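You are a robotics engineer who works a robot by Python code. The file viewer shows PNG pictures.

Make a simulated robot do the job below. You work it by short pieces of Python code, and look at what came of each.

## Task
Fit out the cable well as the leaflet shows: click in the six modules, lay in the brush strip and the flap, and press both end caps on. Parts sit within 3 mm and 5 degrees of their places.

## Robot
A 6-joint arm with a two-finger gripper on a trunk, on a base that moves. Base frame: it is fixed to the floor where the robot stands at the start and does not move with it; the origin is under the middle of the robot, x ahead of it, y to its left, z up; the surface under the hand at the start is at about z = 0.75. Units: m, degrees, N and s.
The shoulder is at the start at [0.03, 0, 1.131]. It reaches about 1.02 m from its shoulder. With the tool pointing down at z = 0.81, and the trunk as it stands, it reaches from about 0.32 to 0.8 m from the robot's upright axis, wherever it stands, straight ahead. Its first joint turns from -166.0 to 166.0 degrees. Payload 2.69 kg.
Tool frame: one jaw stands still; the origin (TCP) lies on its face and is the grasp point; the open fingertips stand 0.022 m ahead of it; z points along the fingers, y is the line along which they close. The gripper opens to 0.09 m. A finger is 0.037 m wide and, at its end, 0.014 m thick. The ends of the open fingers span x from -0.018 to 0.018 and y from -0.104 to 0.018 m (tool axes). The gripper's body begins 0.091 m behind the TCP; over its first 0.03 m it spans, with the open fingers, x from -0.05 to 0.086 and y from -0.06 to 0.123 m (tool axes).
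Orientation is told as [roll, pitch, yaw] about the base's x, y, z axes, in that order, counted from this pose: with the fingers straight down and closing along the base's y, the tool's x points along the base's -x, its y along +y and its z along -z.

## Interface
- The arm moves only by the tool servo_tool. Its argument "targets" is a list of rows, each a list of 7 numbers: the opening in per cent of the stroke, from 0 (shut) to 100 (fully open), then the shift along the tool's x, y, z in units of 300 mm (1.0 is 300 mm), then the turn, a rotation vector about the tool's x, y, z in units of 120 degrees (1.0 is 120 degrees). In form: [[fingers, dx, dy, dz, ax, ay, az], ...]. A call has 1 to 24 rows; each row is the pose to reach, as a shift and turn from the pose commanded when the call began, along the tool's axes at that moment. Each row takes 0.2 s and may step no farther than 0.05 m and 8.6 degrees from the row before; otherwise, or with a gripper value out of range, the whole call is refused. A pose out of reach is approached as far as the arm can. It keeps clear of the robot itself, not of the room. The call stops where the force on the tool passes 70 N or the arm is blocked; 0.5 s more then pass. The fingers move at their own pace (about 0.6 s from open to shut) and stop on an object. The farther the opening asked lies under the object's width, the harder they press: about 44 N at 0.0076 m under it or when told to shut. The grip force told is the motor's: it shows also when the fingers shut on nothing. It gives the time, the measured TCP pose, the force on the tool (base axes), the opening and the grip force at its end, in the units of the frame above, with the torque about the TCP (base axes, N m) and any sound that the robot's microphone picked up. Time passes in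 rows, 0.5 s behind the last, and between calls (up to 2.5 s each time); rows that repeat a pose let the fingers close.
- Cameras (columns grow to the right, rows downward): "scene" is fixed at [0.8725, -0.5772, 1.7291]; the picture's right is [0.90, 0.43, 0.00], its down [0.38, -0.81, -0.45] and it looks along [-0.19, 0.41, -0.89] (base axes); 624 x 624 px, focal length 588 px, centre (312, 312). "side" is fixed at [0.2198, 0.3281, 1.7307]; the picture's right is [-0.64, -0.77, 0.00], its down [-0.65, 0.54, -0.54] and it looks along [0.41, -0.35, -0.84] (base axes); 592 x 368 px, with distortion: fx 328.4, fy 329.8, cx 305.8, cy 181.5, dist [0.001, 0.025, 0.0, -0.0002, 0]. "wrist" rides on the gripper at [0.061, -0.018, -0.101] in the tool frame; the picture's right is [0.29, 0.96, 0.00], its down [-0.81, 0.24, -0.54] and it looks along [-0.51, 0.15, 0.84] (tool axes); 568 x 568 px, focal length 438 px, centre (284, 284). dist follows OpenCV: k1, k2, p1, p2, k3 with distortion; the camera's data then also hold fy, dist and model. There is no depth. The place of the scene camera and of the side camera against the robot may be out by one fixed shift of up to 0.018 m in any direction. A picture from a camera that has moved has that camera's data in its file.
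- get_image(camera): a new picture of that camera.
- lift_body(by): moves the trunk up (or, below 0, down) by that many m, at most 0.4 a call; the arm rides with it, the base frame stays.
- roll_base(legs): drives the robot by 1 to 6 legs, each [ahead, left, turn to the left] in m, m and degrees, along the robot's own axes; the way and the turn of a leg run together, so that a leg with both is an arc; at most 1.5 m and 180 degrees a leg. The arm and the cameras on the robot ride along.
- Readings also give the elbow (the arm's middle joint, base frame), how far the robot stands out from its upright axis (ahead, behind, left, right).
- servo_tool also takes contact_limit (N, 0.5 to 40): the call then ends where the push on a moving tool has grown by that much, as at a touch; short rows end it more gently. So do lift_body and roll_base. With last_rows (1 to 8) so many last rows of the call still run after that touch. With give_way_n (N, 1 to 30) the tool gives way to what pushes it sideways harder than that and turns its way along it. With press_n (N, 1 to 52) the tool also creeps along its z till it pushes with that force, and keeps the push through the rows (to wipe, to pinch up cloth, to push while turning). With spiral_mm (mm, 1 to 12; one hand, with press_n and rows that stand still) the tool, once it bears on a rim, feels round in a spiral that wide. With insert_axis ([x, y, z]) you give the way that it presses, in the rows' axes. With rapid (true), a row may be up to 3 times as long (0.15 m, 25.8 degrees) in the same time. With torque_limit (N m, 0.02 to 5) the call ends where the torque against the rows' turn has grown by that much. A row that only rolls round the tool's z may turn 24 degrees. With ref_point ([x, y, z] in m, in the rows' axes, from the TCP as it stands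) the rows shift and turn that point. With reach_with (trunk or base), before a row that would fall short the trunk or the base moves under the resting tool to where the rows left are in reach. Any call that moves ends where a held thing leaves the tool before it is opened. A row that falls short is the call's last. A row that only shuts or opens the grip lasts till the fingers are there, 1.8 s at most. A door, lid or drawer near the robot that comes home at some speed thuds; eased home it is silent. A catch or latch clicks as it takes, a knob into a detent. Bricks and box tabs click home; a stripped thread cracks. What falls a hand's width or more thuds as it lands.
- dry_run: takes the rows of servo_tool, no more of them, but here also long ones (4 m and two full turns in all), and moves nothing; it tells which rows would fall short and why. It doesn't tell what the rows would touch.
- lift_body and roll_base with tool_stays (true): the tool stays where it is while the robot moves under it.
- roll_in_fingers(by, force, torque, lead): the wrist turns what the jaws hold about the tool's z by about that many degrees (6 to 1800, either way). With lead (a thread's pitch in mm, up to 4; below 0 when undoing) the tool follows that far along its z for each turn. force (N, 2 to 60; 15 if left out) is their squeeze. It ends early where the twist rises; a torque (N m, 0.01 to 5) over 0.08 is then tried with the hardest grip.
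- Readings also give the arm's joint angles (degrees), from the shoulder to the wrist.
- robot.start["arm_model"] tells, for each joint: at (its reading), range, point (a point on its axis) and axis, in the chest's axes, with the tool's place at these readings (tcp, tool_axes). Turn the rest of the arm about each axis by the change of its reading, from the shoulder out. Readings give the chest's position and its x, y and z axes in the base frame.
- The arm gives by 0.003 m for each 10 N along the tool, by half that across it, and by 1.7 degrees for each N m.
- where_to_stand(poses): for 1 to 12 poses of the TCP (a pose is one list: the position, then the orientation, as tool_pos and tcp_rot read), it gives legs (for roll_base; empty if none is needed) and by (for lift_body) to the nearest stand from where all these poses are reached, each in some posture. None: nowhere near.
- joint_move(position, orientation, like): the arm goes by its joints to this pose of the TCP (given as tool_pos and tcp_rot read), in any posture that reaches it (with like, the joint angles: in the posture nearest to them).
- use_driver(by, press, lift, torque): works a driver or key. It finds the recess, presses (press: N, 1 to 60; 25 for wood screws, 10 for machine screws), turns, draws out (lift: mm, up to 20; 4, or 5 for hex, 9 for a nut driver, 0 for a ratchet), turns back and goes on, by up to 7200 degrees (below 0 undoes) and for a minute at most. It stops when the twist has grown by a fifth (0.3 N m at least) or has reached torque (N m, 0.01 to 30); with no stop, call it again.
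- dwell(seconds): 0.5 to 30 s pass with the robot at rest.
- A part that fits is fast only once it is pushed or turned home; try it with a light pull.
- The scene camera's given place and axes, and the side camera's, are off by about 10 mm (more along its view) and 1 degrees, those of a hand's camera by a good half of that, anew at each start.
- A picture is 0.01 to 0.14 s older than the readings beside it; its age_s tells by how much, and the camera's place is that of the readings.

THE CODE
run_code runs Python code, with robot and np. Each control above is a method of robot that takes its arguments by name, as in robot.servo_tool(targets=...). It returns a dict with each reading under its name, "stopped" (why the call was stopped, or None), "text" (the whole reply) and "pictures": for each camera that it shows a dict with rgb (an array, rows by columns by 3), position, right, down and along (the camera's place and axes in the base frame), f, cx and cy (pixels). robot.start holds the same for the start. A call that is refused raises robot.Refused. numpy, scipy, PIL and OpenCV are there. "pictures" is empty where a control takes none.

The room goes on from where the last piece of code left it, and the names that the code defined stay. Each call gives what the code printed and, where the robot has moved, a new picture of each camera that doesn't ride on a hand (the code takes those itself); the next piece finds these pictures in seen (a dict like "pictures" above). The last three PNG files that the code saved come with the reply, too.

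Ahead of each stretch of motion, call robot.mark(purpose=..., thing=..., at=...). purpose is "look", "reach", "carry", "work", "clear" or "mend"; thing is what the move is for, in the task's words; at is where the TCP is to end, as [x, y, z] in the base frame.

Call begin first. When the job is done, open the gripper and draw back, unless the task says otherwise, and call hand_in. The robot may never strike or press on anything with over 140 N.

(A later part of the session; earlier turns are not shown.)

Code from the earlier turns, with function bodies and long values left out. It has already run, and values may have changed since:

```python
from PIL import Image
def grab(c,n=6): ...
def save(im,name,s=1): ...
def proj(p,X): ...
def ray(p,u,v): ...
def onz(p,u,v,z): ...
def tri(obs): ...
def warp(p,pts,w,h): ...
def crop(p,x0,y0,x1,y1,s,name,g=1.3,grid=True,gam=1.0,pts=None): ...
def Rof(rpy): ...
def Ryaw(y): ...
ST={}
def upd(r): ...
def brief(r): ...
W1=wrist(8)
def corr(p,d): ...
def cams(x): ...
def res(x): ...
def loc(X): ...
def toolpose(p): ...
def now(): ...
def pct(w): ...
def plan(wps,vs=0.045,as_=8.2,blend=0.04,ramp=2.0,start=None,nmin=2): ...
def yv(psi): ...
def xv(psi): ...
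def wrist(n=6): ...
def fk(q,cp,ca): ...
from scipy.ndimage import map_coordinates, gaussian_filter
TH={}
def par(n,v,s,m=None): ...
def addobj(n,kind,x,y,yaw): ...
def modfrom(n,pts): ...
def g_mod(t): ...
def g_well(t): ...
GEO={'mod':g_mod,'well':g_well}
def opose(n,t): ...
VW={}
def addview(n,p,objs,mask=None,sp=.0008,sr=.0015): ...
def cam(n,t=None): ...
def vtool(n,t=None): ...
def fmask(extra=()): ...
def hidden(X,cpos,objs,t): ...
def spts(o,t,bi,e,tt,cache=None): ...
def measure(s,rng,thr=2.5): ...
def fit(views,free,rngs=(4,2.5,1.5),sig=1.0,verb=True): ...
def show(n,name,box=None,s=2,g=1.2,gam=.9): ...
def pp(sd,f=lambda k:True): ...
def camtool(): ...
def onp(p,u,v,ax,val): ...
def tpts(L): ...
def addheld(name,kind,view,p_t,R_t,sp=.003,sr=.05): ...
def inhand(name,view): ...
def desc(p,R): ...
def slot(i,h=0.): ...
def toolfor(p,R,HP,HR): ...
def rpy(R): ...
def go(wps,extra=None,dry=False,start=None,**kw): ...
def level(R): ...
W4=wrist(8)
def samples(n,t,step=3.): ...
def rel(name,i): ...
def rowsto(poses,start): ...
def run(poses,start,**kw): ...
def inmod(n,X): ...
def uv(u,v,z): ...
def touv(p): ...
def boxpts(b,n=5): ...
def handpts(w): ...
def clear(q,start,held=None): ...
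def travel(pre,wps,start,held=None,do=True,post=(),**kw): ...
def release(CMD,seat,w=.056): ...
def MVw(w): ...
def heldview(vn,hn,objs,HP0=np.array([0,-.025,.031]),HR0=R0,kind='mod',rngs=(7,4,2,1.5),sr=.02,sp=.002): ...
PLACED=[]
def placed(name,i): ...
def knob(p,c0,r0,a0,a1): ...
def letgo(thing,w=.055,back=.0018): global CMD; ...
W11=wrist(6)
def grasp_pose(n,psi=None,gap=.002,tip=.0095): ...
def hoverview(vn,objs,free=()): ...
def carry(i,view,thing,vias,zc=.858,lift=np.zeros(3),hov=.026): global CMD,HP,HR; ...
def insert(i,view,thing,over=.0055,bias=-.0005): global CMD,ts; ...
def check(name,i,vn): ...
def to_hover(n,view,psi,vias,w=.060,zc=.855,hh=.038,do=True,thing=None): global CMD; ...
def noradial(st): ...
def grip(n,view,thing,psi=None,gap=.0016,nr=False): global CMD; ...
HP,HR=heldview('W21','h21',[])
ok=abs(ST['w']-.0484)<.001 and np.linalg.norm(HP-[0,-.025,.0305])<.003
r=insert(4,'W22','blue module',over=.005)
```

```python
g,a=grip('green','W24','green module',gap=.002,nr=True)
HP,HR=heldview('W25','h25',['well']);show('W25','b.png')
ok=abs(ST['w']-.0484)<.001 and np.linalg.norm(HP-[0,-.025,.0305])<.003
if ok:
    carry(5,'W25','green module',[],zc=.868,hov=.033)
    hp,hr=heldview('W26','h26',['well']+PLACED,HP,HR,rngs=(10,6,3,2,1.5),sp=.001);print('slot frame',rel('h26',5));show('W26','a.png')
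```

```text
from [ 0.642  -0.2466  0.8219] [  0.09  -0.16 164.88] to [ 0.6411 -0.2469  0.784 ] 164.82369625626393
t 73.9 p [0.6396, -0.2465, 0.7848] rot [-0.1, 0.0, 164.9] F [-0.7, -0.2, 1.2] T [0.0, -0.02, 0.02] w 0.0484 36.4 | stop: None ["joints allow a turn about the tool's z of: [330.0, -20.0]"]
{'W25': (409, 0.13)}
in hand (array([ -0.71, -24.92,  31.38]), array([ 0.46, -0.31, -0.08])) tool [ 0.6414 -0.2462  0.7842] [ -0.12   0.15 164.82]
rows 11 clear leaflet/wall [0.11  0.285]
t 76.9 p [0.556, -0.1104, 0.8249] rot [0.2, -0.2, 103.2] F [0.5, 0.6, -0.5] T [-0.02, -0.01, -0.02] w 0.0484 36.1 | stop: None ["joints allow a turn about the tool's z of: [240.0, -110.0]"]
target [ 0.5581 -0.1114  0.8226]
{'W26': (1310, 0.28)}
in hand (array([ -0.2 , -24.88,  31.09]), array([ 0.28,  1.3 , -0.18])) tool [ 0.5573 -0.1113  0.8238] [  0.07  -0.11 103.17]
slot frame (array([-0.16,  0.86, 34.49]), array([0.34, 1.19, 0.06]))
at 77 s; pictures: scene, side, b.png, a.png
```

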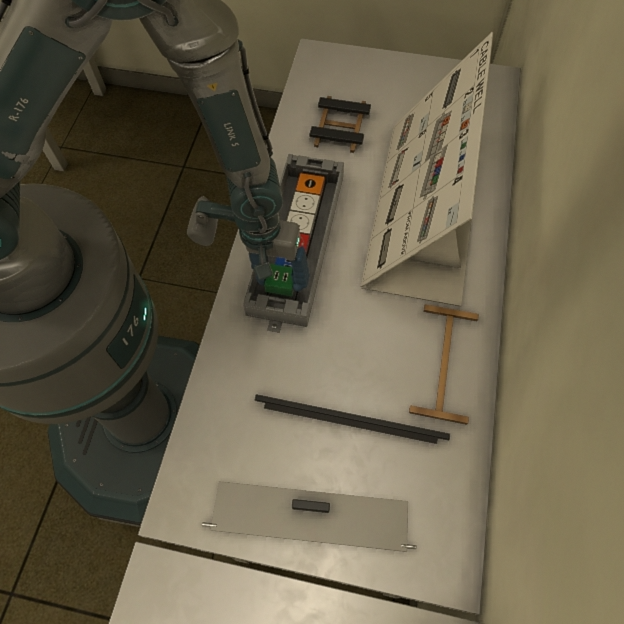

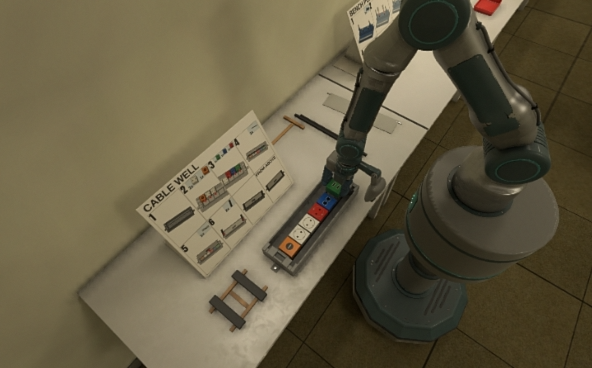

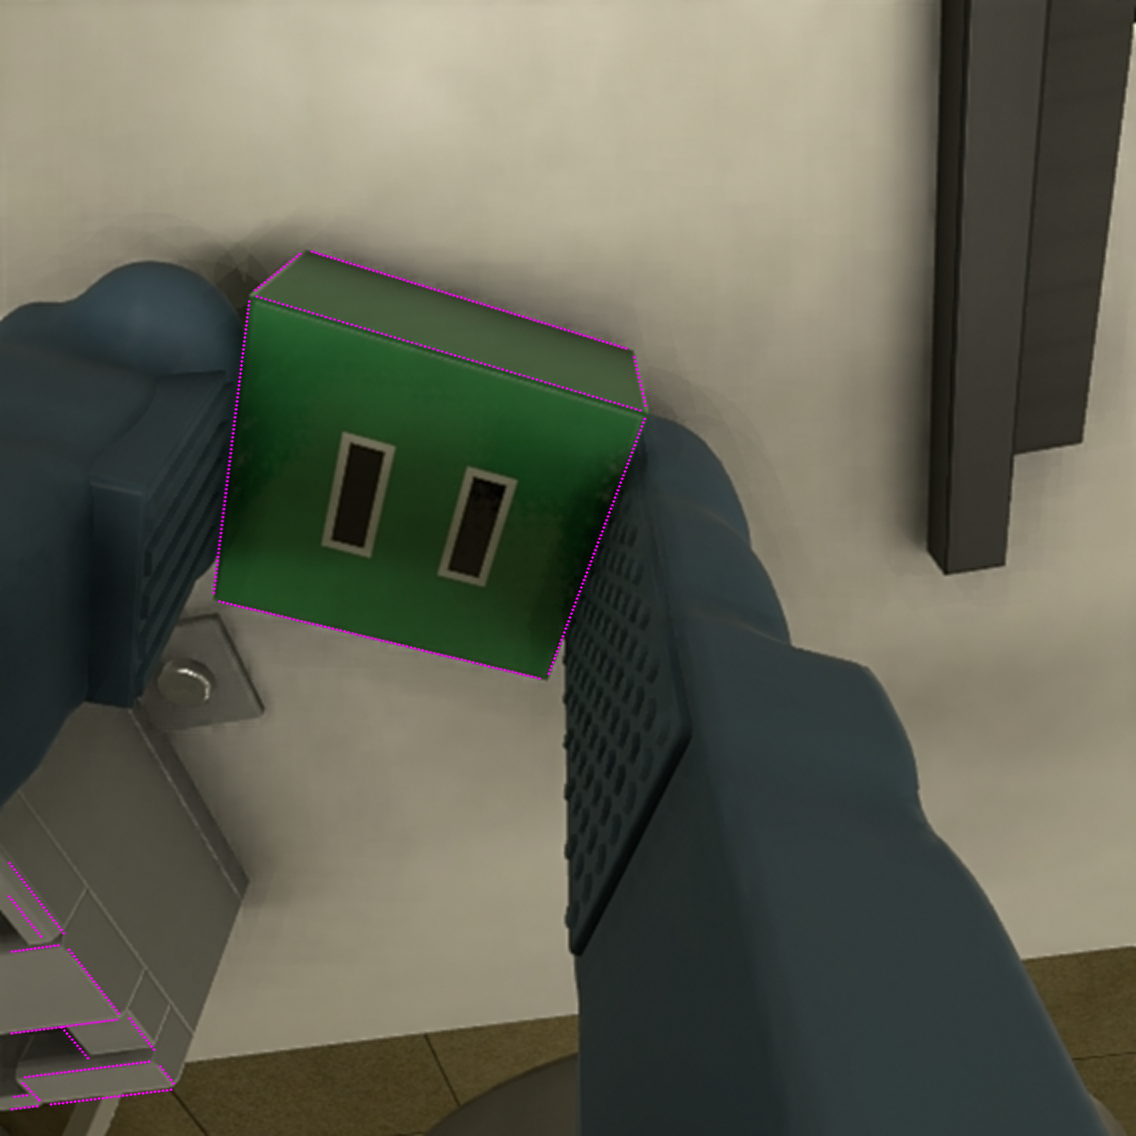

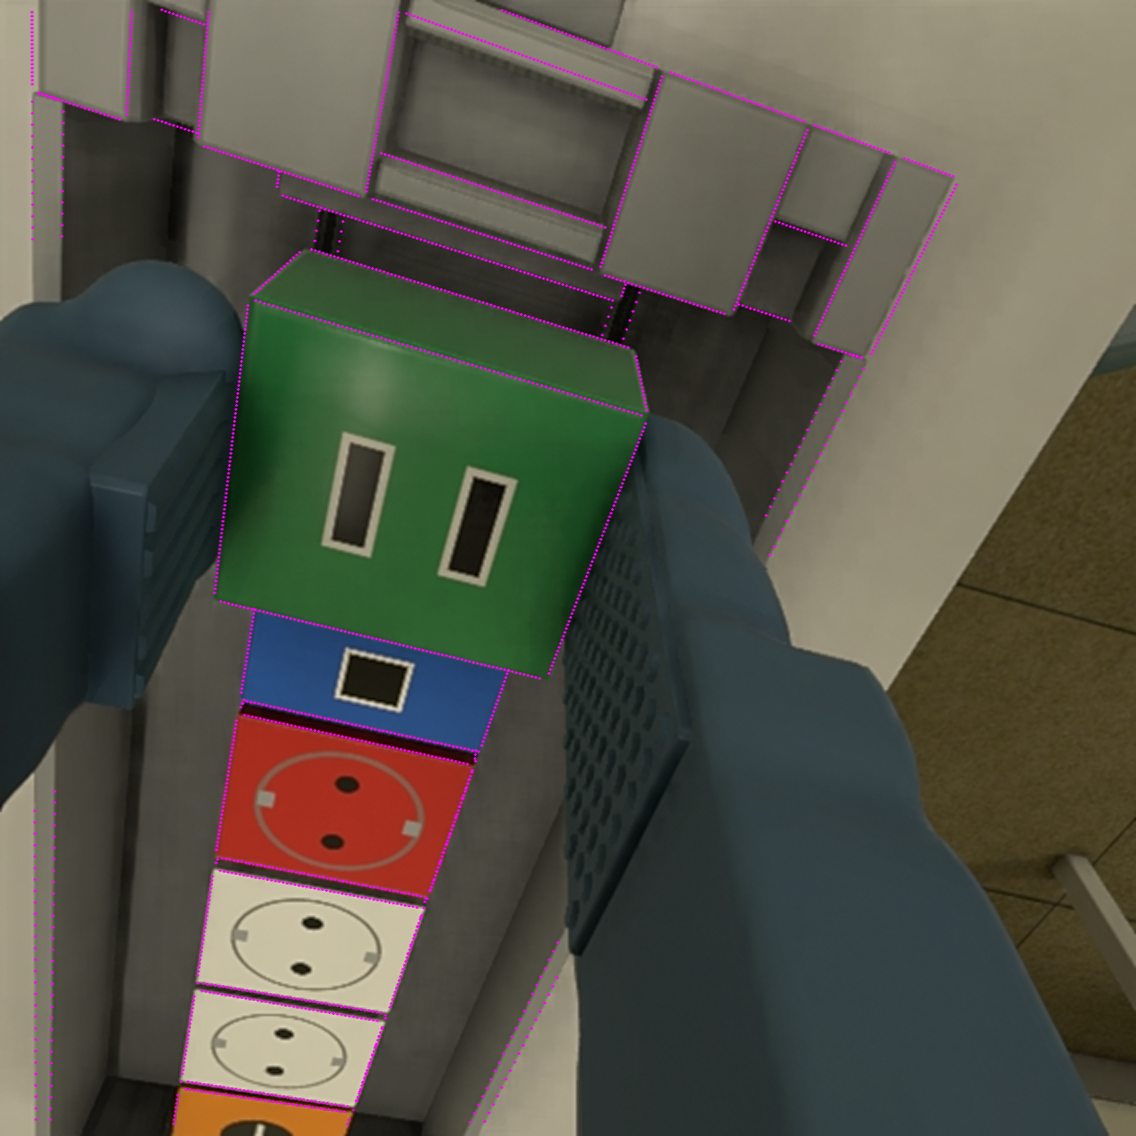

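```python
r=insert(5,'W26','green module',over=.005)
if 'snap' in r['text'] and not r['stopped']:
    letgo('green module',back=.002);check('green',5,'W27')
crop(VW['W26']['p'],0,0,500,200,3,'b.png',g=1.5,gam=.8)
```

```text
t 78.8 p [0.5575, -0.1108, 0.7899] rot [-0.5, -0.3, 103.3] F [0.3, 0.6, 15.2] T [0.0, -0.31, 0.04] w 0.0484 36.4 | stop: None ["joints allow a turn about the tool's z of: [250.0, -120.0]", 'heard: snap']
t 80.3 p [0.5539, -0.1125, 0.7892] rot [0.1, -0.1, 103.2] F [0.0, 0.2, 0.0] T [0.0, -0.01, -0.03] w 0.0545 0.1 | stop: None ["joints allow a turn about the tool's z of: [250.0, -110.0]"]
{'W27': (1114, 0.29)}
seat (array([-0.36,  0.11,  1.56]), array([0.02, 0.15, 0.11])) in tool (array([ -0.58, -27.26,  29.58]), array([ 0.  ,  0.18, -0.11])) tool [ 0.5558 -0.1122  0.7893] [  0.02  -0.03 103.15] cmd [ 0.5557 -0.1118  0.7896]
at 80 s; pictures: scene, side, a.png, b.png
```

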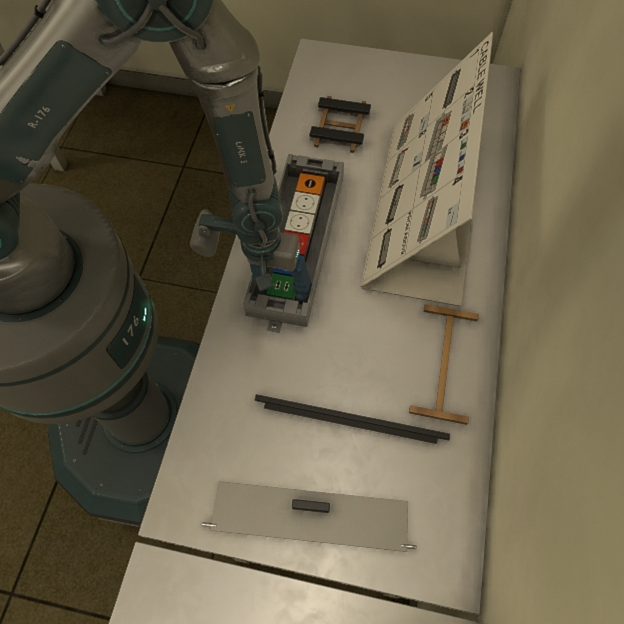

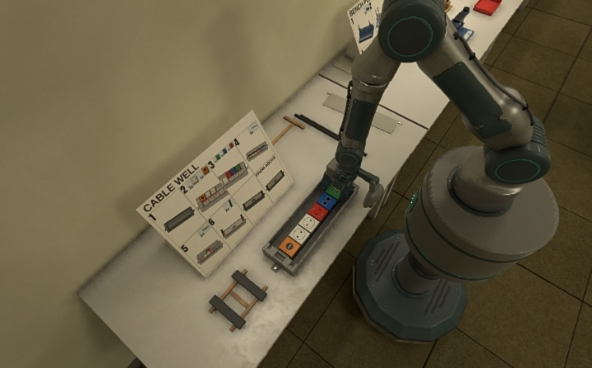

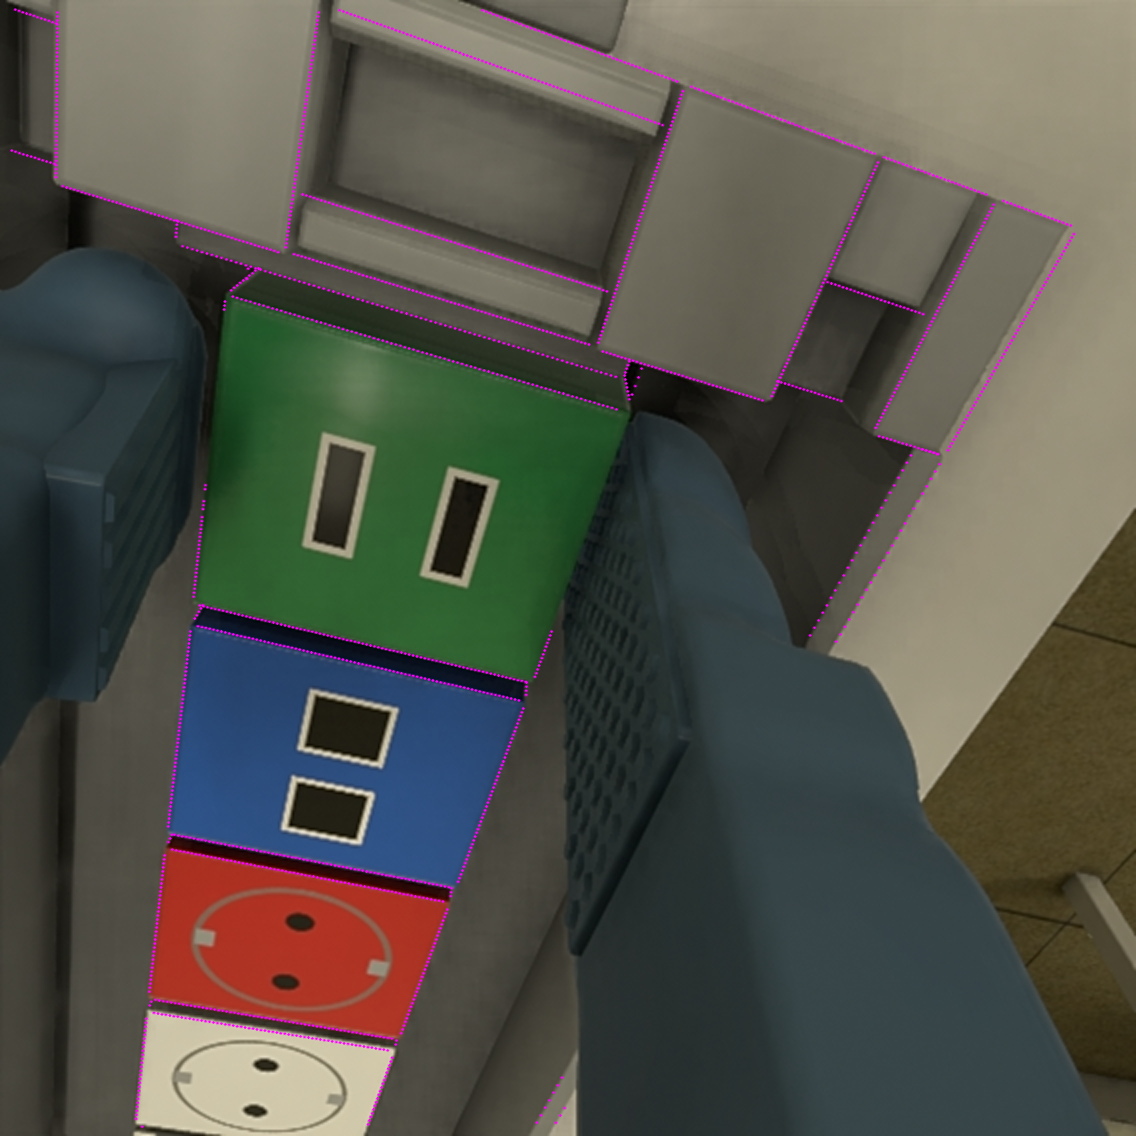

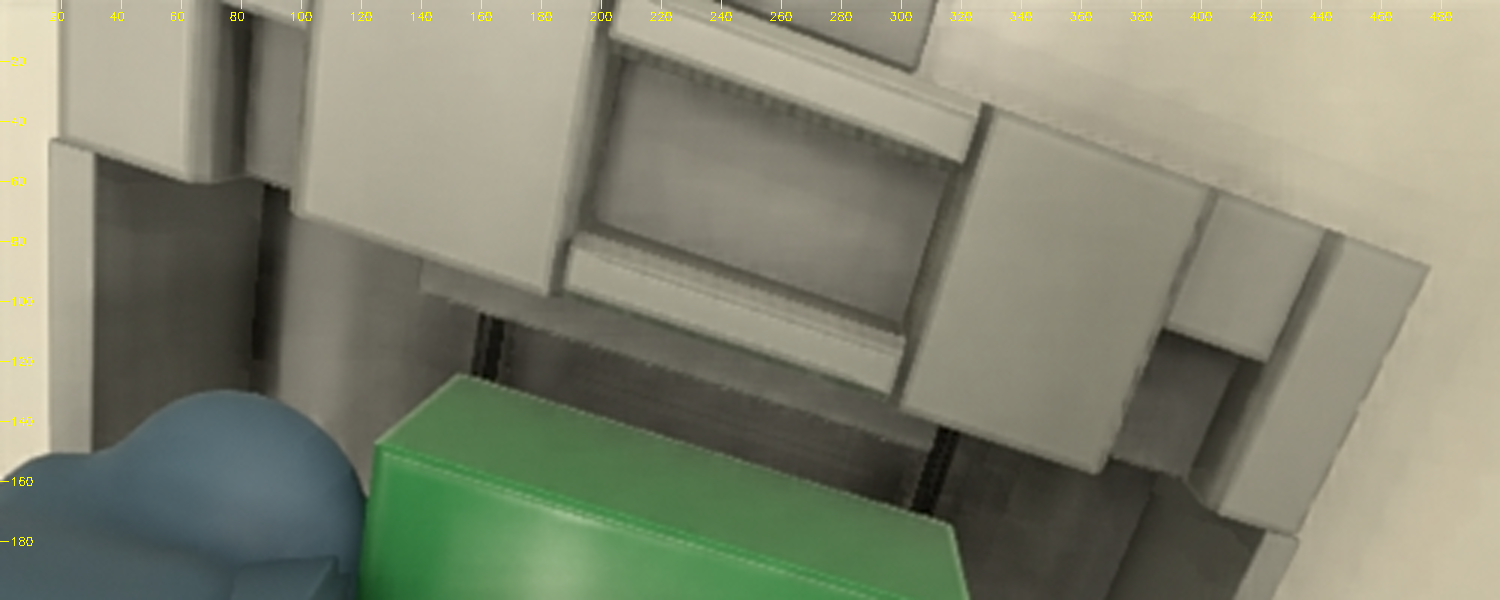

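```python
def T2(*o):
    X,e=tri([(cam(v),u/2-.25,w/2-.25) for v,u,w in o]);return X,np.abs(e).max()
for nm,o in [('spine top +y',[('W25',946,574),('W17',309,774),('W2',1095,403),('W24',875,476)]),('spine top -y',[('W25',1005,565),('W17',258,770),('W2',1128,374),('W24',921,468)]),('spine bot +y',[('W25',927,550),('W17',317,745)]),
 ('brush top',[('W25',1082,442),('W17',216,836),('W2',1118,283),('W24',979,364)]),('far spine top +y',[('W13',342,1033),('W1',375,536),('W12',342,904)]),('far brush',[('W13',430,1021),('W1',348,497)]),
 ('flap corner',[('W13',885,312),('W12',791,245),('W1',24,354)]),('pin end',[('W13',772,341),('W12',700,272),('W1',43,382)]),('pin in',[('W13',928,374),('W12',829,298),('W1',38,344)])]:
    X,e=T2(*o);print(nm,touv(X)-[0,0,TH['zt']],round(e,1))
a=crop(VW['W17']['p'],90,350,200,460,6,None,g=1.5,gam=.5);b=crop(VW['W13']['p'],160,460,270,568,6,None,g=1.5,gam=.5);c=crop(VW['W25']['p'],455,190,565,300,6,None,g=1.5,gam=.5)
Image.fromarray(np.hstack([a[:648],b[:648],c[:648]])).save('a.png')
a=crop(VW['W13']['p'],370,140,490,240,7,None,g=1.3,gam=.8);b=crop(W1,0,0,100,100,7,None,g=1.5,gam=.6)
Image.fromarray(np.hstack([a,b])).save('b.png')
a=crop(W4,0,380,240,568,4,None,g=1.5,gam=.55);b=crop(W11,10,420,280,568,4,None,g=1.5,gam=.55)
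b=np.vstack([b,np.zeros((a.shape[0]-b.shape[0],b.shape[1],3),np.uint8)])
Image.fromarray(np.hstack([a,b])).save('c.png')
```

```text
spine top +y [ 0.5411 -0.4431  0.0072] 0.8
spine top -y [ 0.5408 -0.4526  0.0069] 0.8
spine bot +y [ 0.541  -0.443  -0.0007] 1.2
brush top [ 0.5607 -0.4636  0.0059] 0.7
far spine top +y [ 0.8776 -0.4459  0.0071] 1.6
far brush [ 0.8573 -0.4646  0.0114] 4.1
flap corner [ 0.8312 -0.6428  0.0024] 2.4
pin end [ 0.8448 -0.6335  0.0008] 1.7
pin in [ 0.8218 -0.6361  0.0045] 3.3
at 80 s; pictures: a.png, b.png
```

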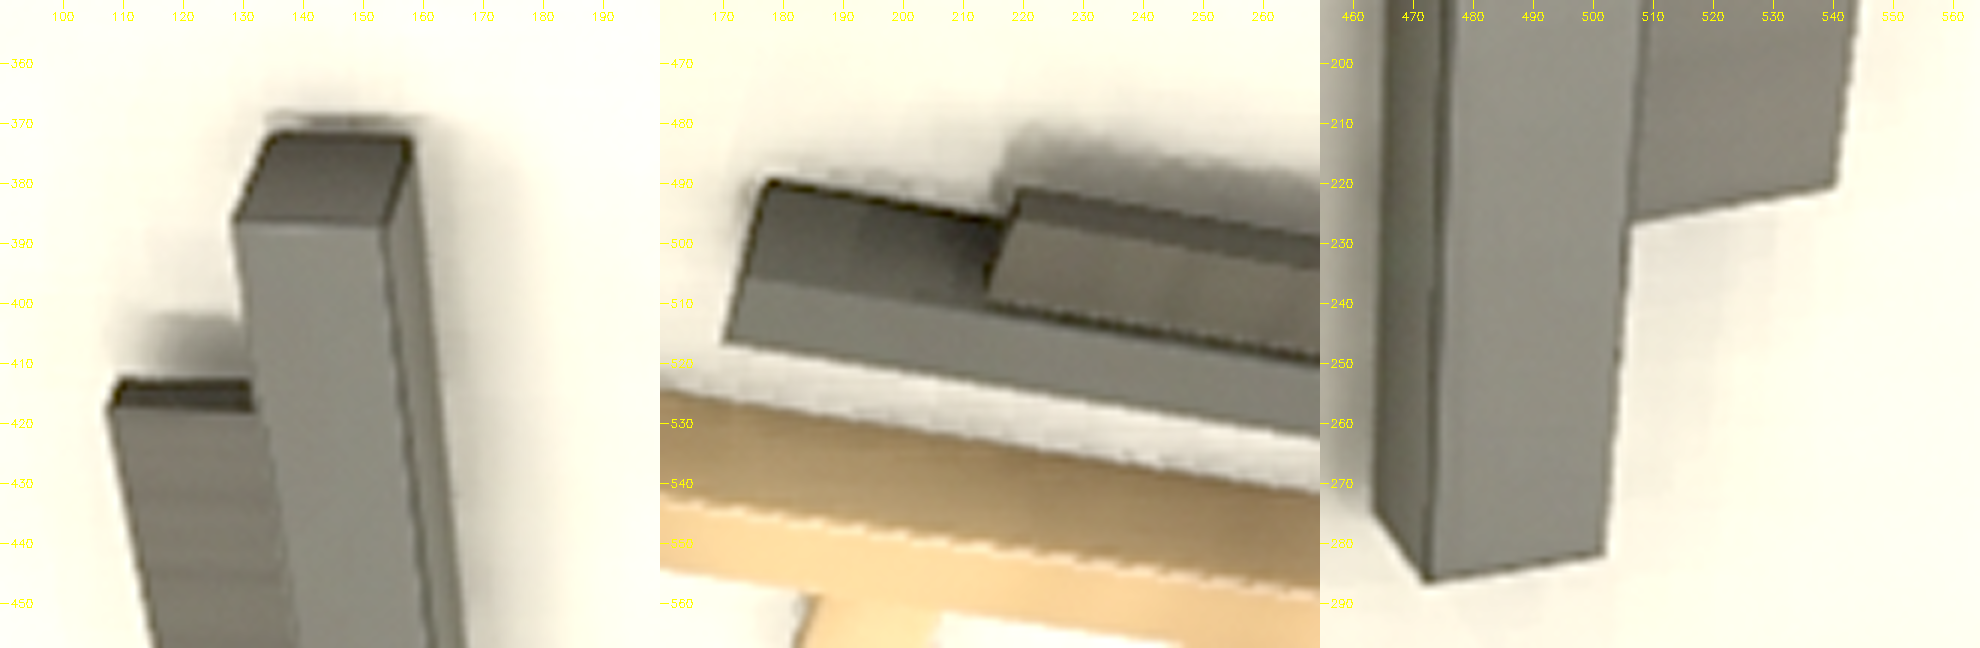

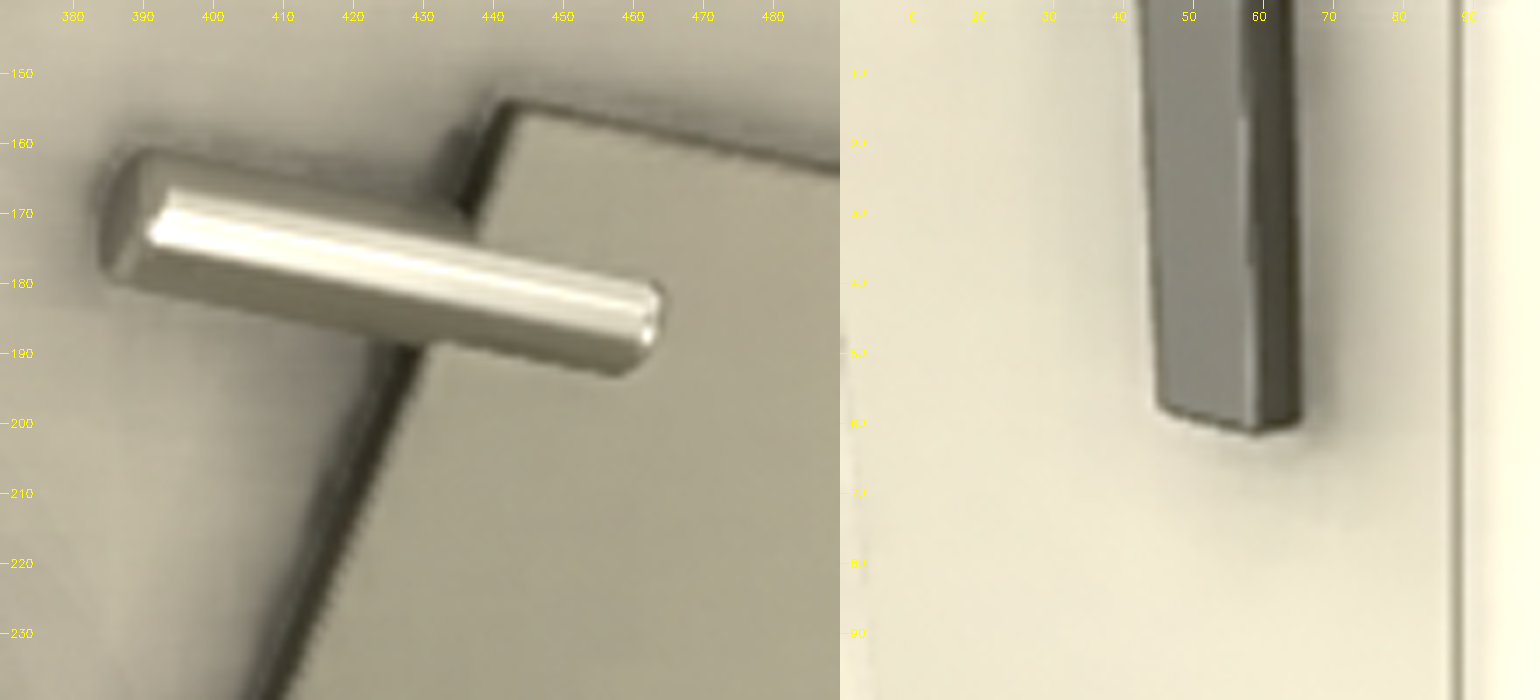

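```python
ct=camtool()
k0=knob(W11,np.array([279,233]),34,40,130)
def kn(v,c,r,a0,a1): return knob(VW[v]['p'],np.array(c),r,a0,a1)
kn('W13',[78,166],36,35,130);kn('W16',[28,160],42,30,120);kn('W15',[50,163],39,35,130);kn('W12',[38,162],41,35,120)
ims=[crop(VW['W16']['p'],0,105,130,365,4,None,g=1.7,gam=.55),crop(VW['W15']['p'],0,105,130,365,4,None,g=1.7,gam=.6),crop(W11,180,185,340,445,4,None,g=1.9,gam=.55)]
Image.fromarray(np.hstack(ims)).save('a.png')
def tang(v,u0,rows):
    p=VW[v]['p'];im=gaussian_filter(p['rgb'][...,0],.6);o=[]
    for y in rows:
        uu=np.arange(u0-10,u0+10,.25);vv=map_coordinates(im,[np.full_like(uu,y),uu],order=1);u=uu[np.argmax(vv[4:]-vv[:-4])+2];d=ray(ct,u,y);o.append(np.degrees(np.arctan2(-d[1],d[2])))
    th=np.radians(np.median(o));w=p['w'];cy,cz=ct['position'][1:]
    # circle centre lies r beyond the tangent plane
    print(v,w,np.round(o,2),[(r,round((cz+((cy+w+r)*np.cos(th)-r)/np.sin(th))*1000,1)) for r in (.004,.007,.010)])
tang('W16',79,[170,180,200,220,240,250]);tang('W12',89,[170,180,200,220,240,250]);tang('W20',79,[170,180,200,220,240,250]);tang('W2',38,[160,170,200,220,240])
```

```text
0.0 25 2.9307731156821207e-05 [(array([10.7, -9.1,  4.9]), np.float64(9.1)), (array([ 13.7, -10. ,  -1.9]), np.float64(8.5))]
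0.0484 25 2.988782220984392e-05 [(array([ 16.4, -56.9,  -1.8]), np.float64(8.5)), (array([ 13.9, -58.9,   4.1]), np.float64(9.0))]
0.0594 25 2.6158693322908443e-05 [(array([ 14.6, -68.4,   0.2]), np.float64(9.0)), (array([ 12.8, -70.3,   4.3]), np.float64(9.4))]
0.0543 25 5.618808492076042e-05 [(array([ 16.2, -62.4,  -1.4]), np.float64(8.1)), (array([ 14.2, -64.3,   3.4]), np.float64(8.5))]
0.0572 25 2.4924847951270554e-05 [(array([ 14.4, -66.3,   0.8]), np.float64(9.1)), (array([ 12.5, -68.2,   5.3]), np.float64(9.5))]
W16 0.0594 [18.89 18.81 18.87 18.82 18.89 18.93] [(0.004, np.float64(5.3)), (0.007, np.float64(4.8)), (0.01, np.float64(4.3))]
W12 0.0572 [17.87 17.66 17.7  17.74 17.66 17.68] [(0.004, np.float64(6.1)), (0.007, np.float64(5.6)), (0.01, np.float64(5.1))]
W20 0.0594 [18.89 18.81 18.87 18.82 18.77 18.93] [(0.004, np.float64(5.5)), (0.007, np.float64(5.0)), (0.01, np.float64(4.5))]
W2 0.0686 [23.58 23.45 23.49 23.45 23.51] [(0.004, np.float64(3.7)), (0.007, np.float64(3.1)), (0.01, np.float64(2.5))]
at 80 s; pictures: a.png
```

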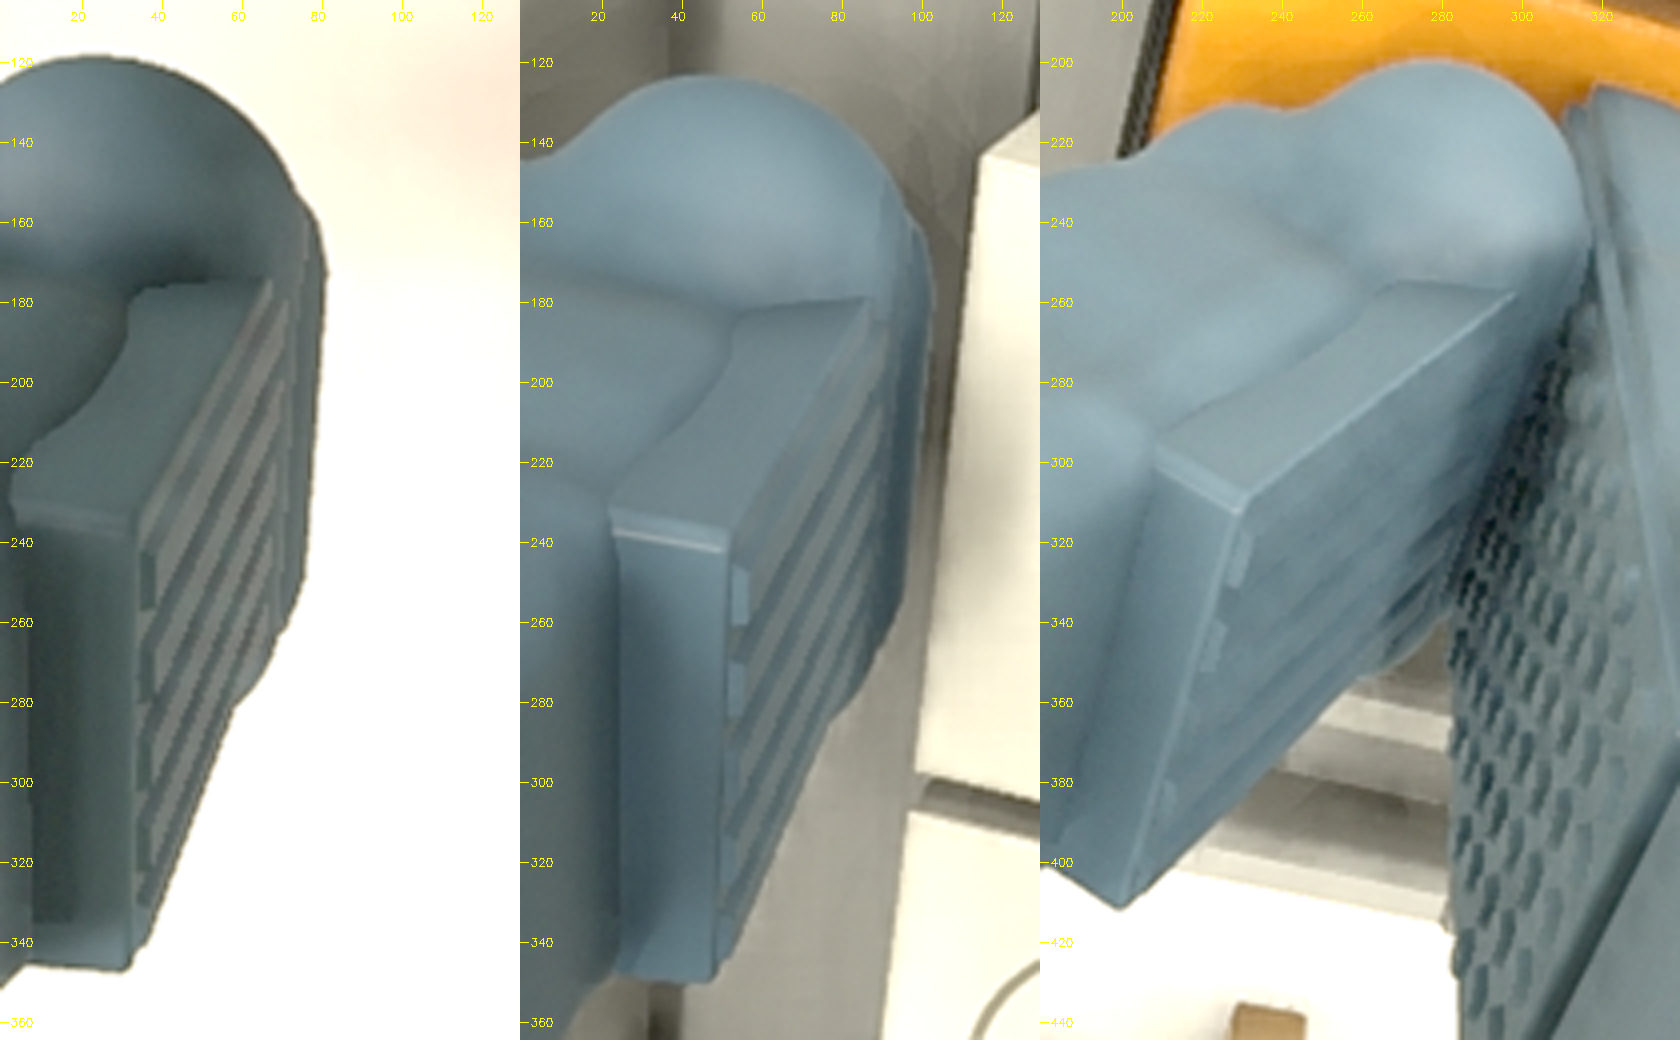

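```python
for n,v,s_ in [('sL',.168,.002),('sw',.005,.001),('sh',.008,.001),('bL',.148,.002),('bw',.016,.002),('b0',.004,.001),('b1',.007,.001),
  ('fL',.154,.003),('fW',.039,.003),('ft',.002,.001),('hL',.030,.003),('hy0',.011,.004),('hy1',.023,.004),('hh',.016,.005),('py',-.031,.003),('pr',.0022,.0005),('pL',.167,.003),('pi',.144,.003),('pz',.001,.002)]: par(n,v,s_)
def g_strip(t): return [([-t['sL'],t['sL'],-t['sw'],t['sw'],0,t['sh']],'all'),([-t['bL'],t['bL'],-t['bw'],-t['sw'],t['b0'],t['b1']],'sil')]
def g_flap(t): return [([-t['fL'],t['fL'],-t['fW'],t['fW'],0,t['ft']],'sil'),([-t['hL'],t['hL'],t['hy0'],t['hy1'],t['ft'],t['hh']],'sil')]
GEO['strip']=g_strip;GEO['flap']=g_flap
c=uv(.7093,-.4493,0);addobj('strip','strip',c[0],c[1],13.3-.48)
cS=cam('S0');fc=[onz(cS,u,v,TH['zt']+.002) for u,v in ((218.7,480.8),(407.3,500.7),(406.3,551),(211,529.7))]
c=np.mean(fc,0);e=fc[1]-fc[0]+fc[2]-fc[3];addobj('flap','flap',c[0],c[1],np.degrees(np.arctan2(e[1],e[0])));print(c,np.linalg.norm(e)/2,np.linalg.norm(fc[0]-fc[3]),np.linalg.norm(fc[1]-fc[2]),np.degrees(TH['flap.a']))
par('flap.z',.0005,.001);par('flap.rx',-.01,.02);par('flap.ry',0,.001)
for o in [[(cam('W1'),45,58),(cS,328.5,510)],[(cam('W1'),58.5,61),(cS,329.3,502.7)]]:
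    X,e=tri(o);print('handle',inmod('flap',X),e)
for v in ['W0','W1','W2','W3','W12','W13','W16','W17','W24','W25','S0','D1']:
    for o in ('strip','flap'):
        if o not in VW[v]['objs']: VW[v]['objs'].append(o)
SV=['W0','W1','W2','W3','W12','W13','W16','W17','W24','W25','S0','D1']
geo=('sL','sw','sh','bL','bw','b0','b1','fL','fW','ft','hL','hy0','hy1','hh')
sd=fit(SV,lambda k:k.startswith(('strip.','flap.')) or k in geo,rngs=(5,3,2));pp(sd)
show('W13','a.png');show('W1','b.png',(0,0,300,300),4);show('S0','c.png',(190,380,490,570),5)
```

```text
[ 0.7996 -0.448   0.755 ] 0.30620122441958547 0.07562453587764749 0.07516979787740555 19.06045936956093
handle [28.4  7.8 18.1] [array([0.1, 0.3]), array([-0.2,  0. ])]
handle [28.5 19.  17.5] [array([0.2, 0.5]), array([-0.3,  0.1])]
{'W0': (1481, 0.19), 'W1': (1033, 0.18), 'W2': (1260, 0.18), 'W3': (634, 0.23), 'W12': (364, 0.2), 'W13': (473, 0.22), 'W16': (620, 0.27), 'W17': (548, 0.26), 'W24': (663, 0.29), 'W25': (667, 0.29), 'S0': (1167, 0.18), 'D1': (524, 0.27)}
sL=168.5(0.1), sw=4.9(0.0), sh=8.0(0.1), bL=149.1(0.1), bw=16.1(0.1), b0=3.7(0.1), b1=5.6(0.1), fL=154.1(0.5), fW=38.6(0.1), ft=2.1(0.5), hL=29.5(0.7), hy0=10.0(0.5), hy1=19.0(0.3), hh=24.1(1.2), strip.x=793.7(0.1), strip.y=-273.8(0.0), strip.a=12.79, flap.x=799.1(0.5), flap.y=-448.5(0.2), flap.a=19.10, flap.z=-0.3(0.4), flap.rx=-9.1(6.6), flap.ry=0.1(1.0)
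at 80 s; pictures: a.png, b.png, c.png
```

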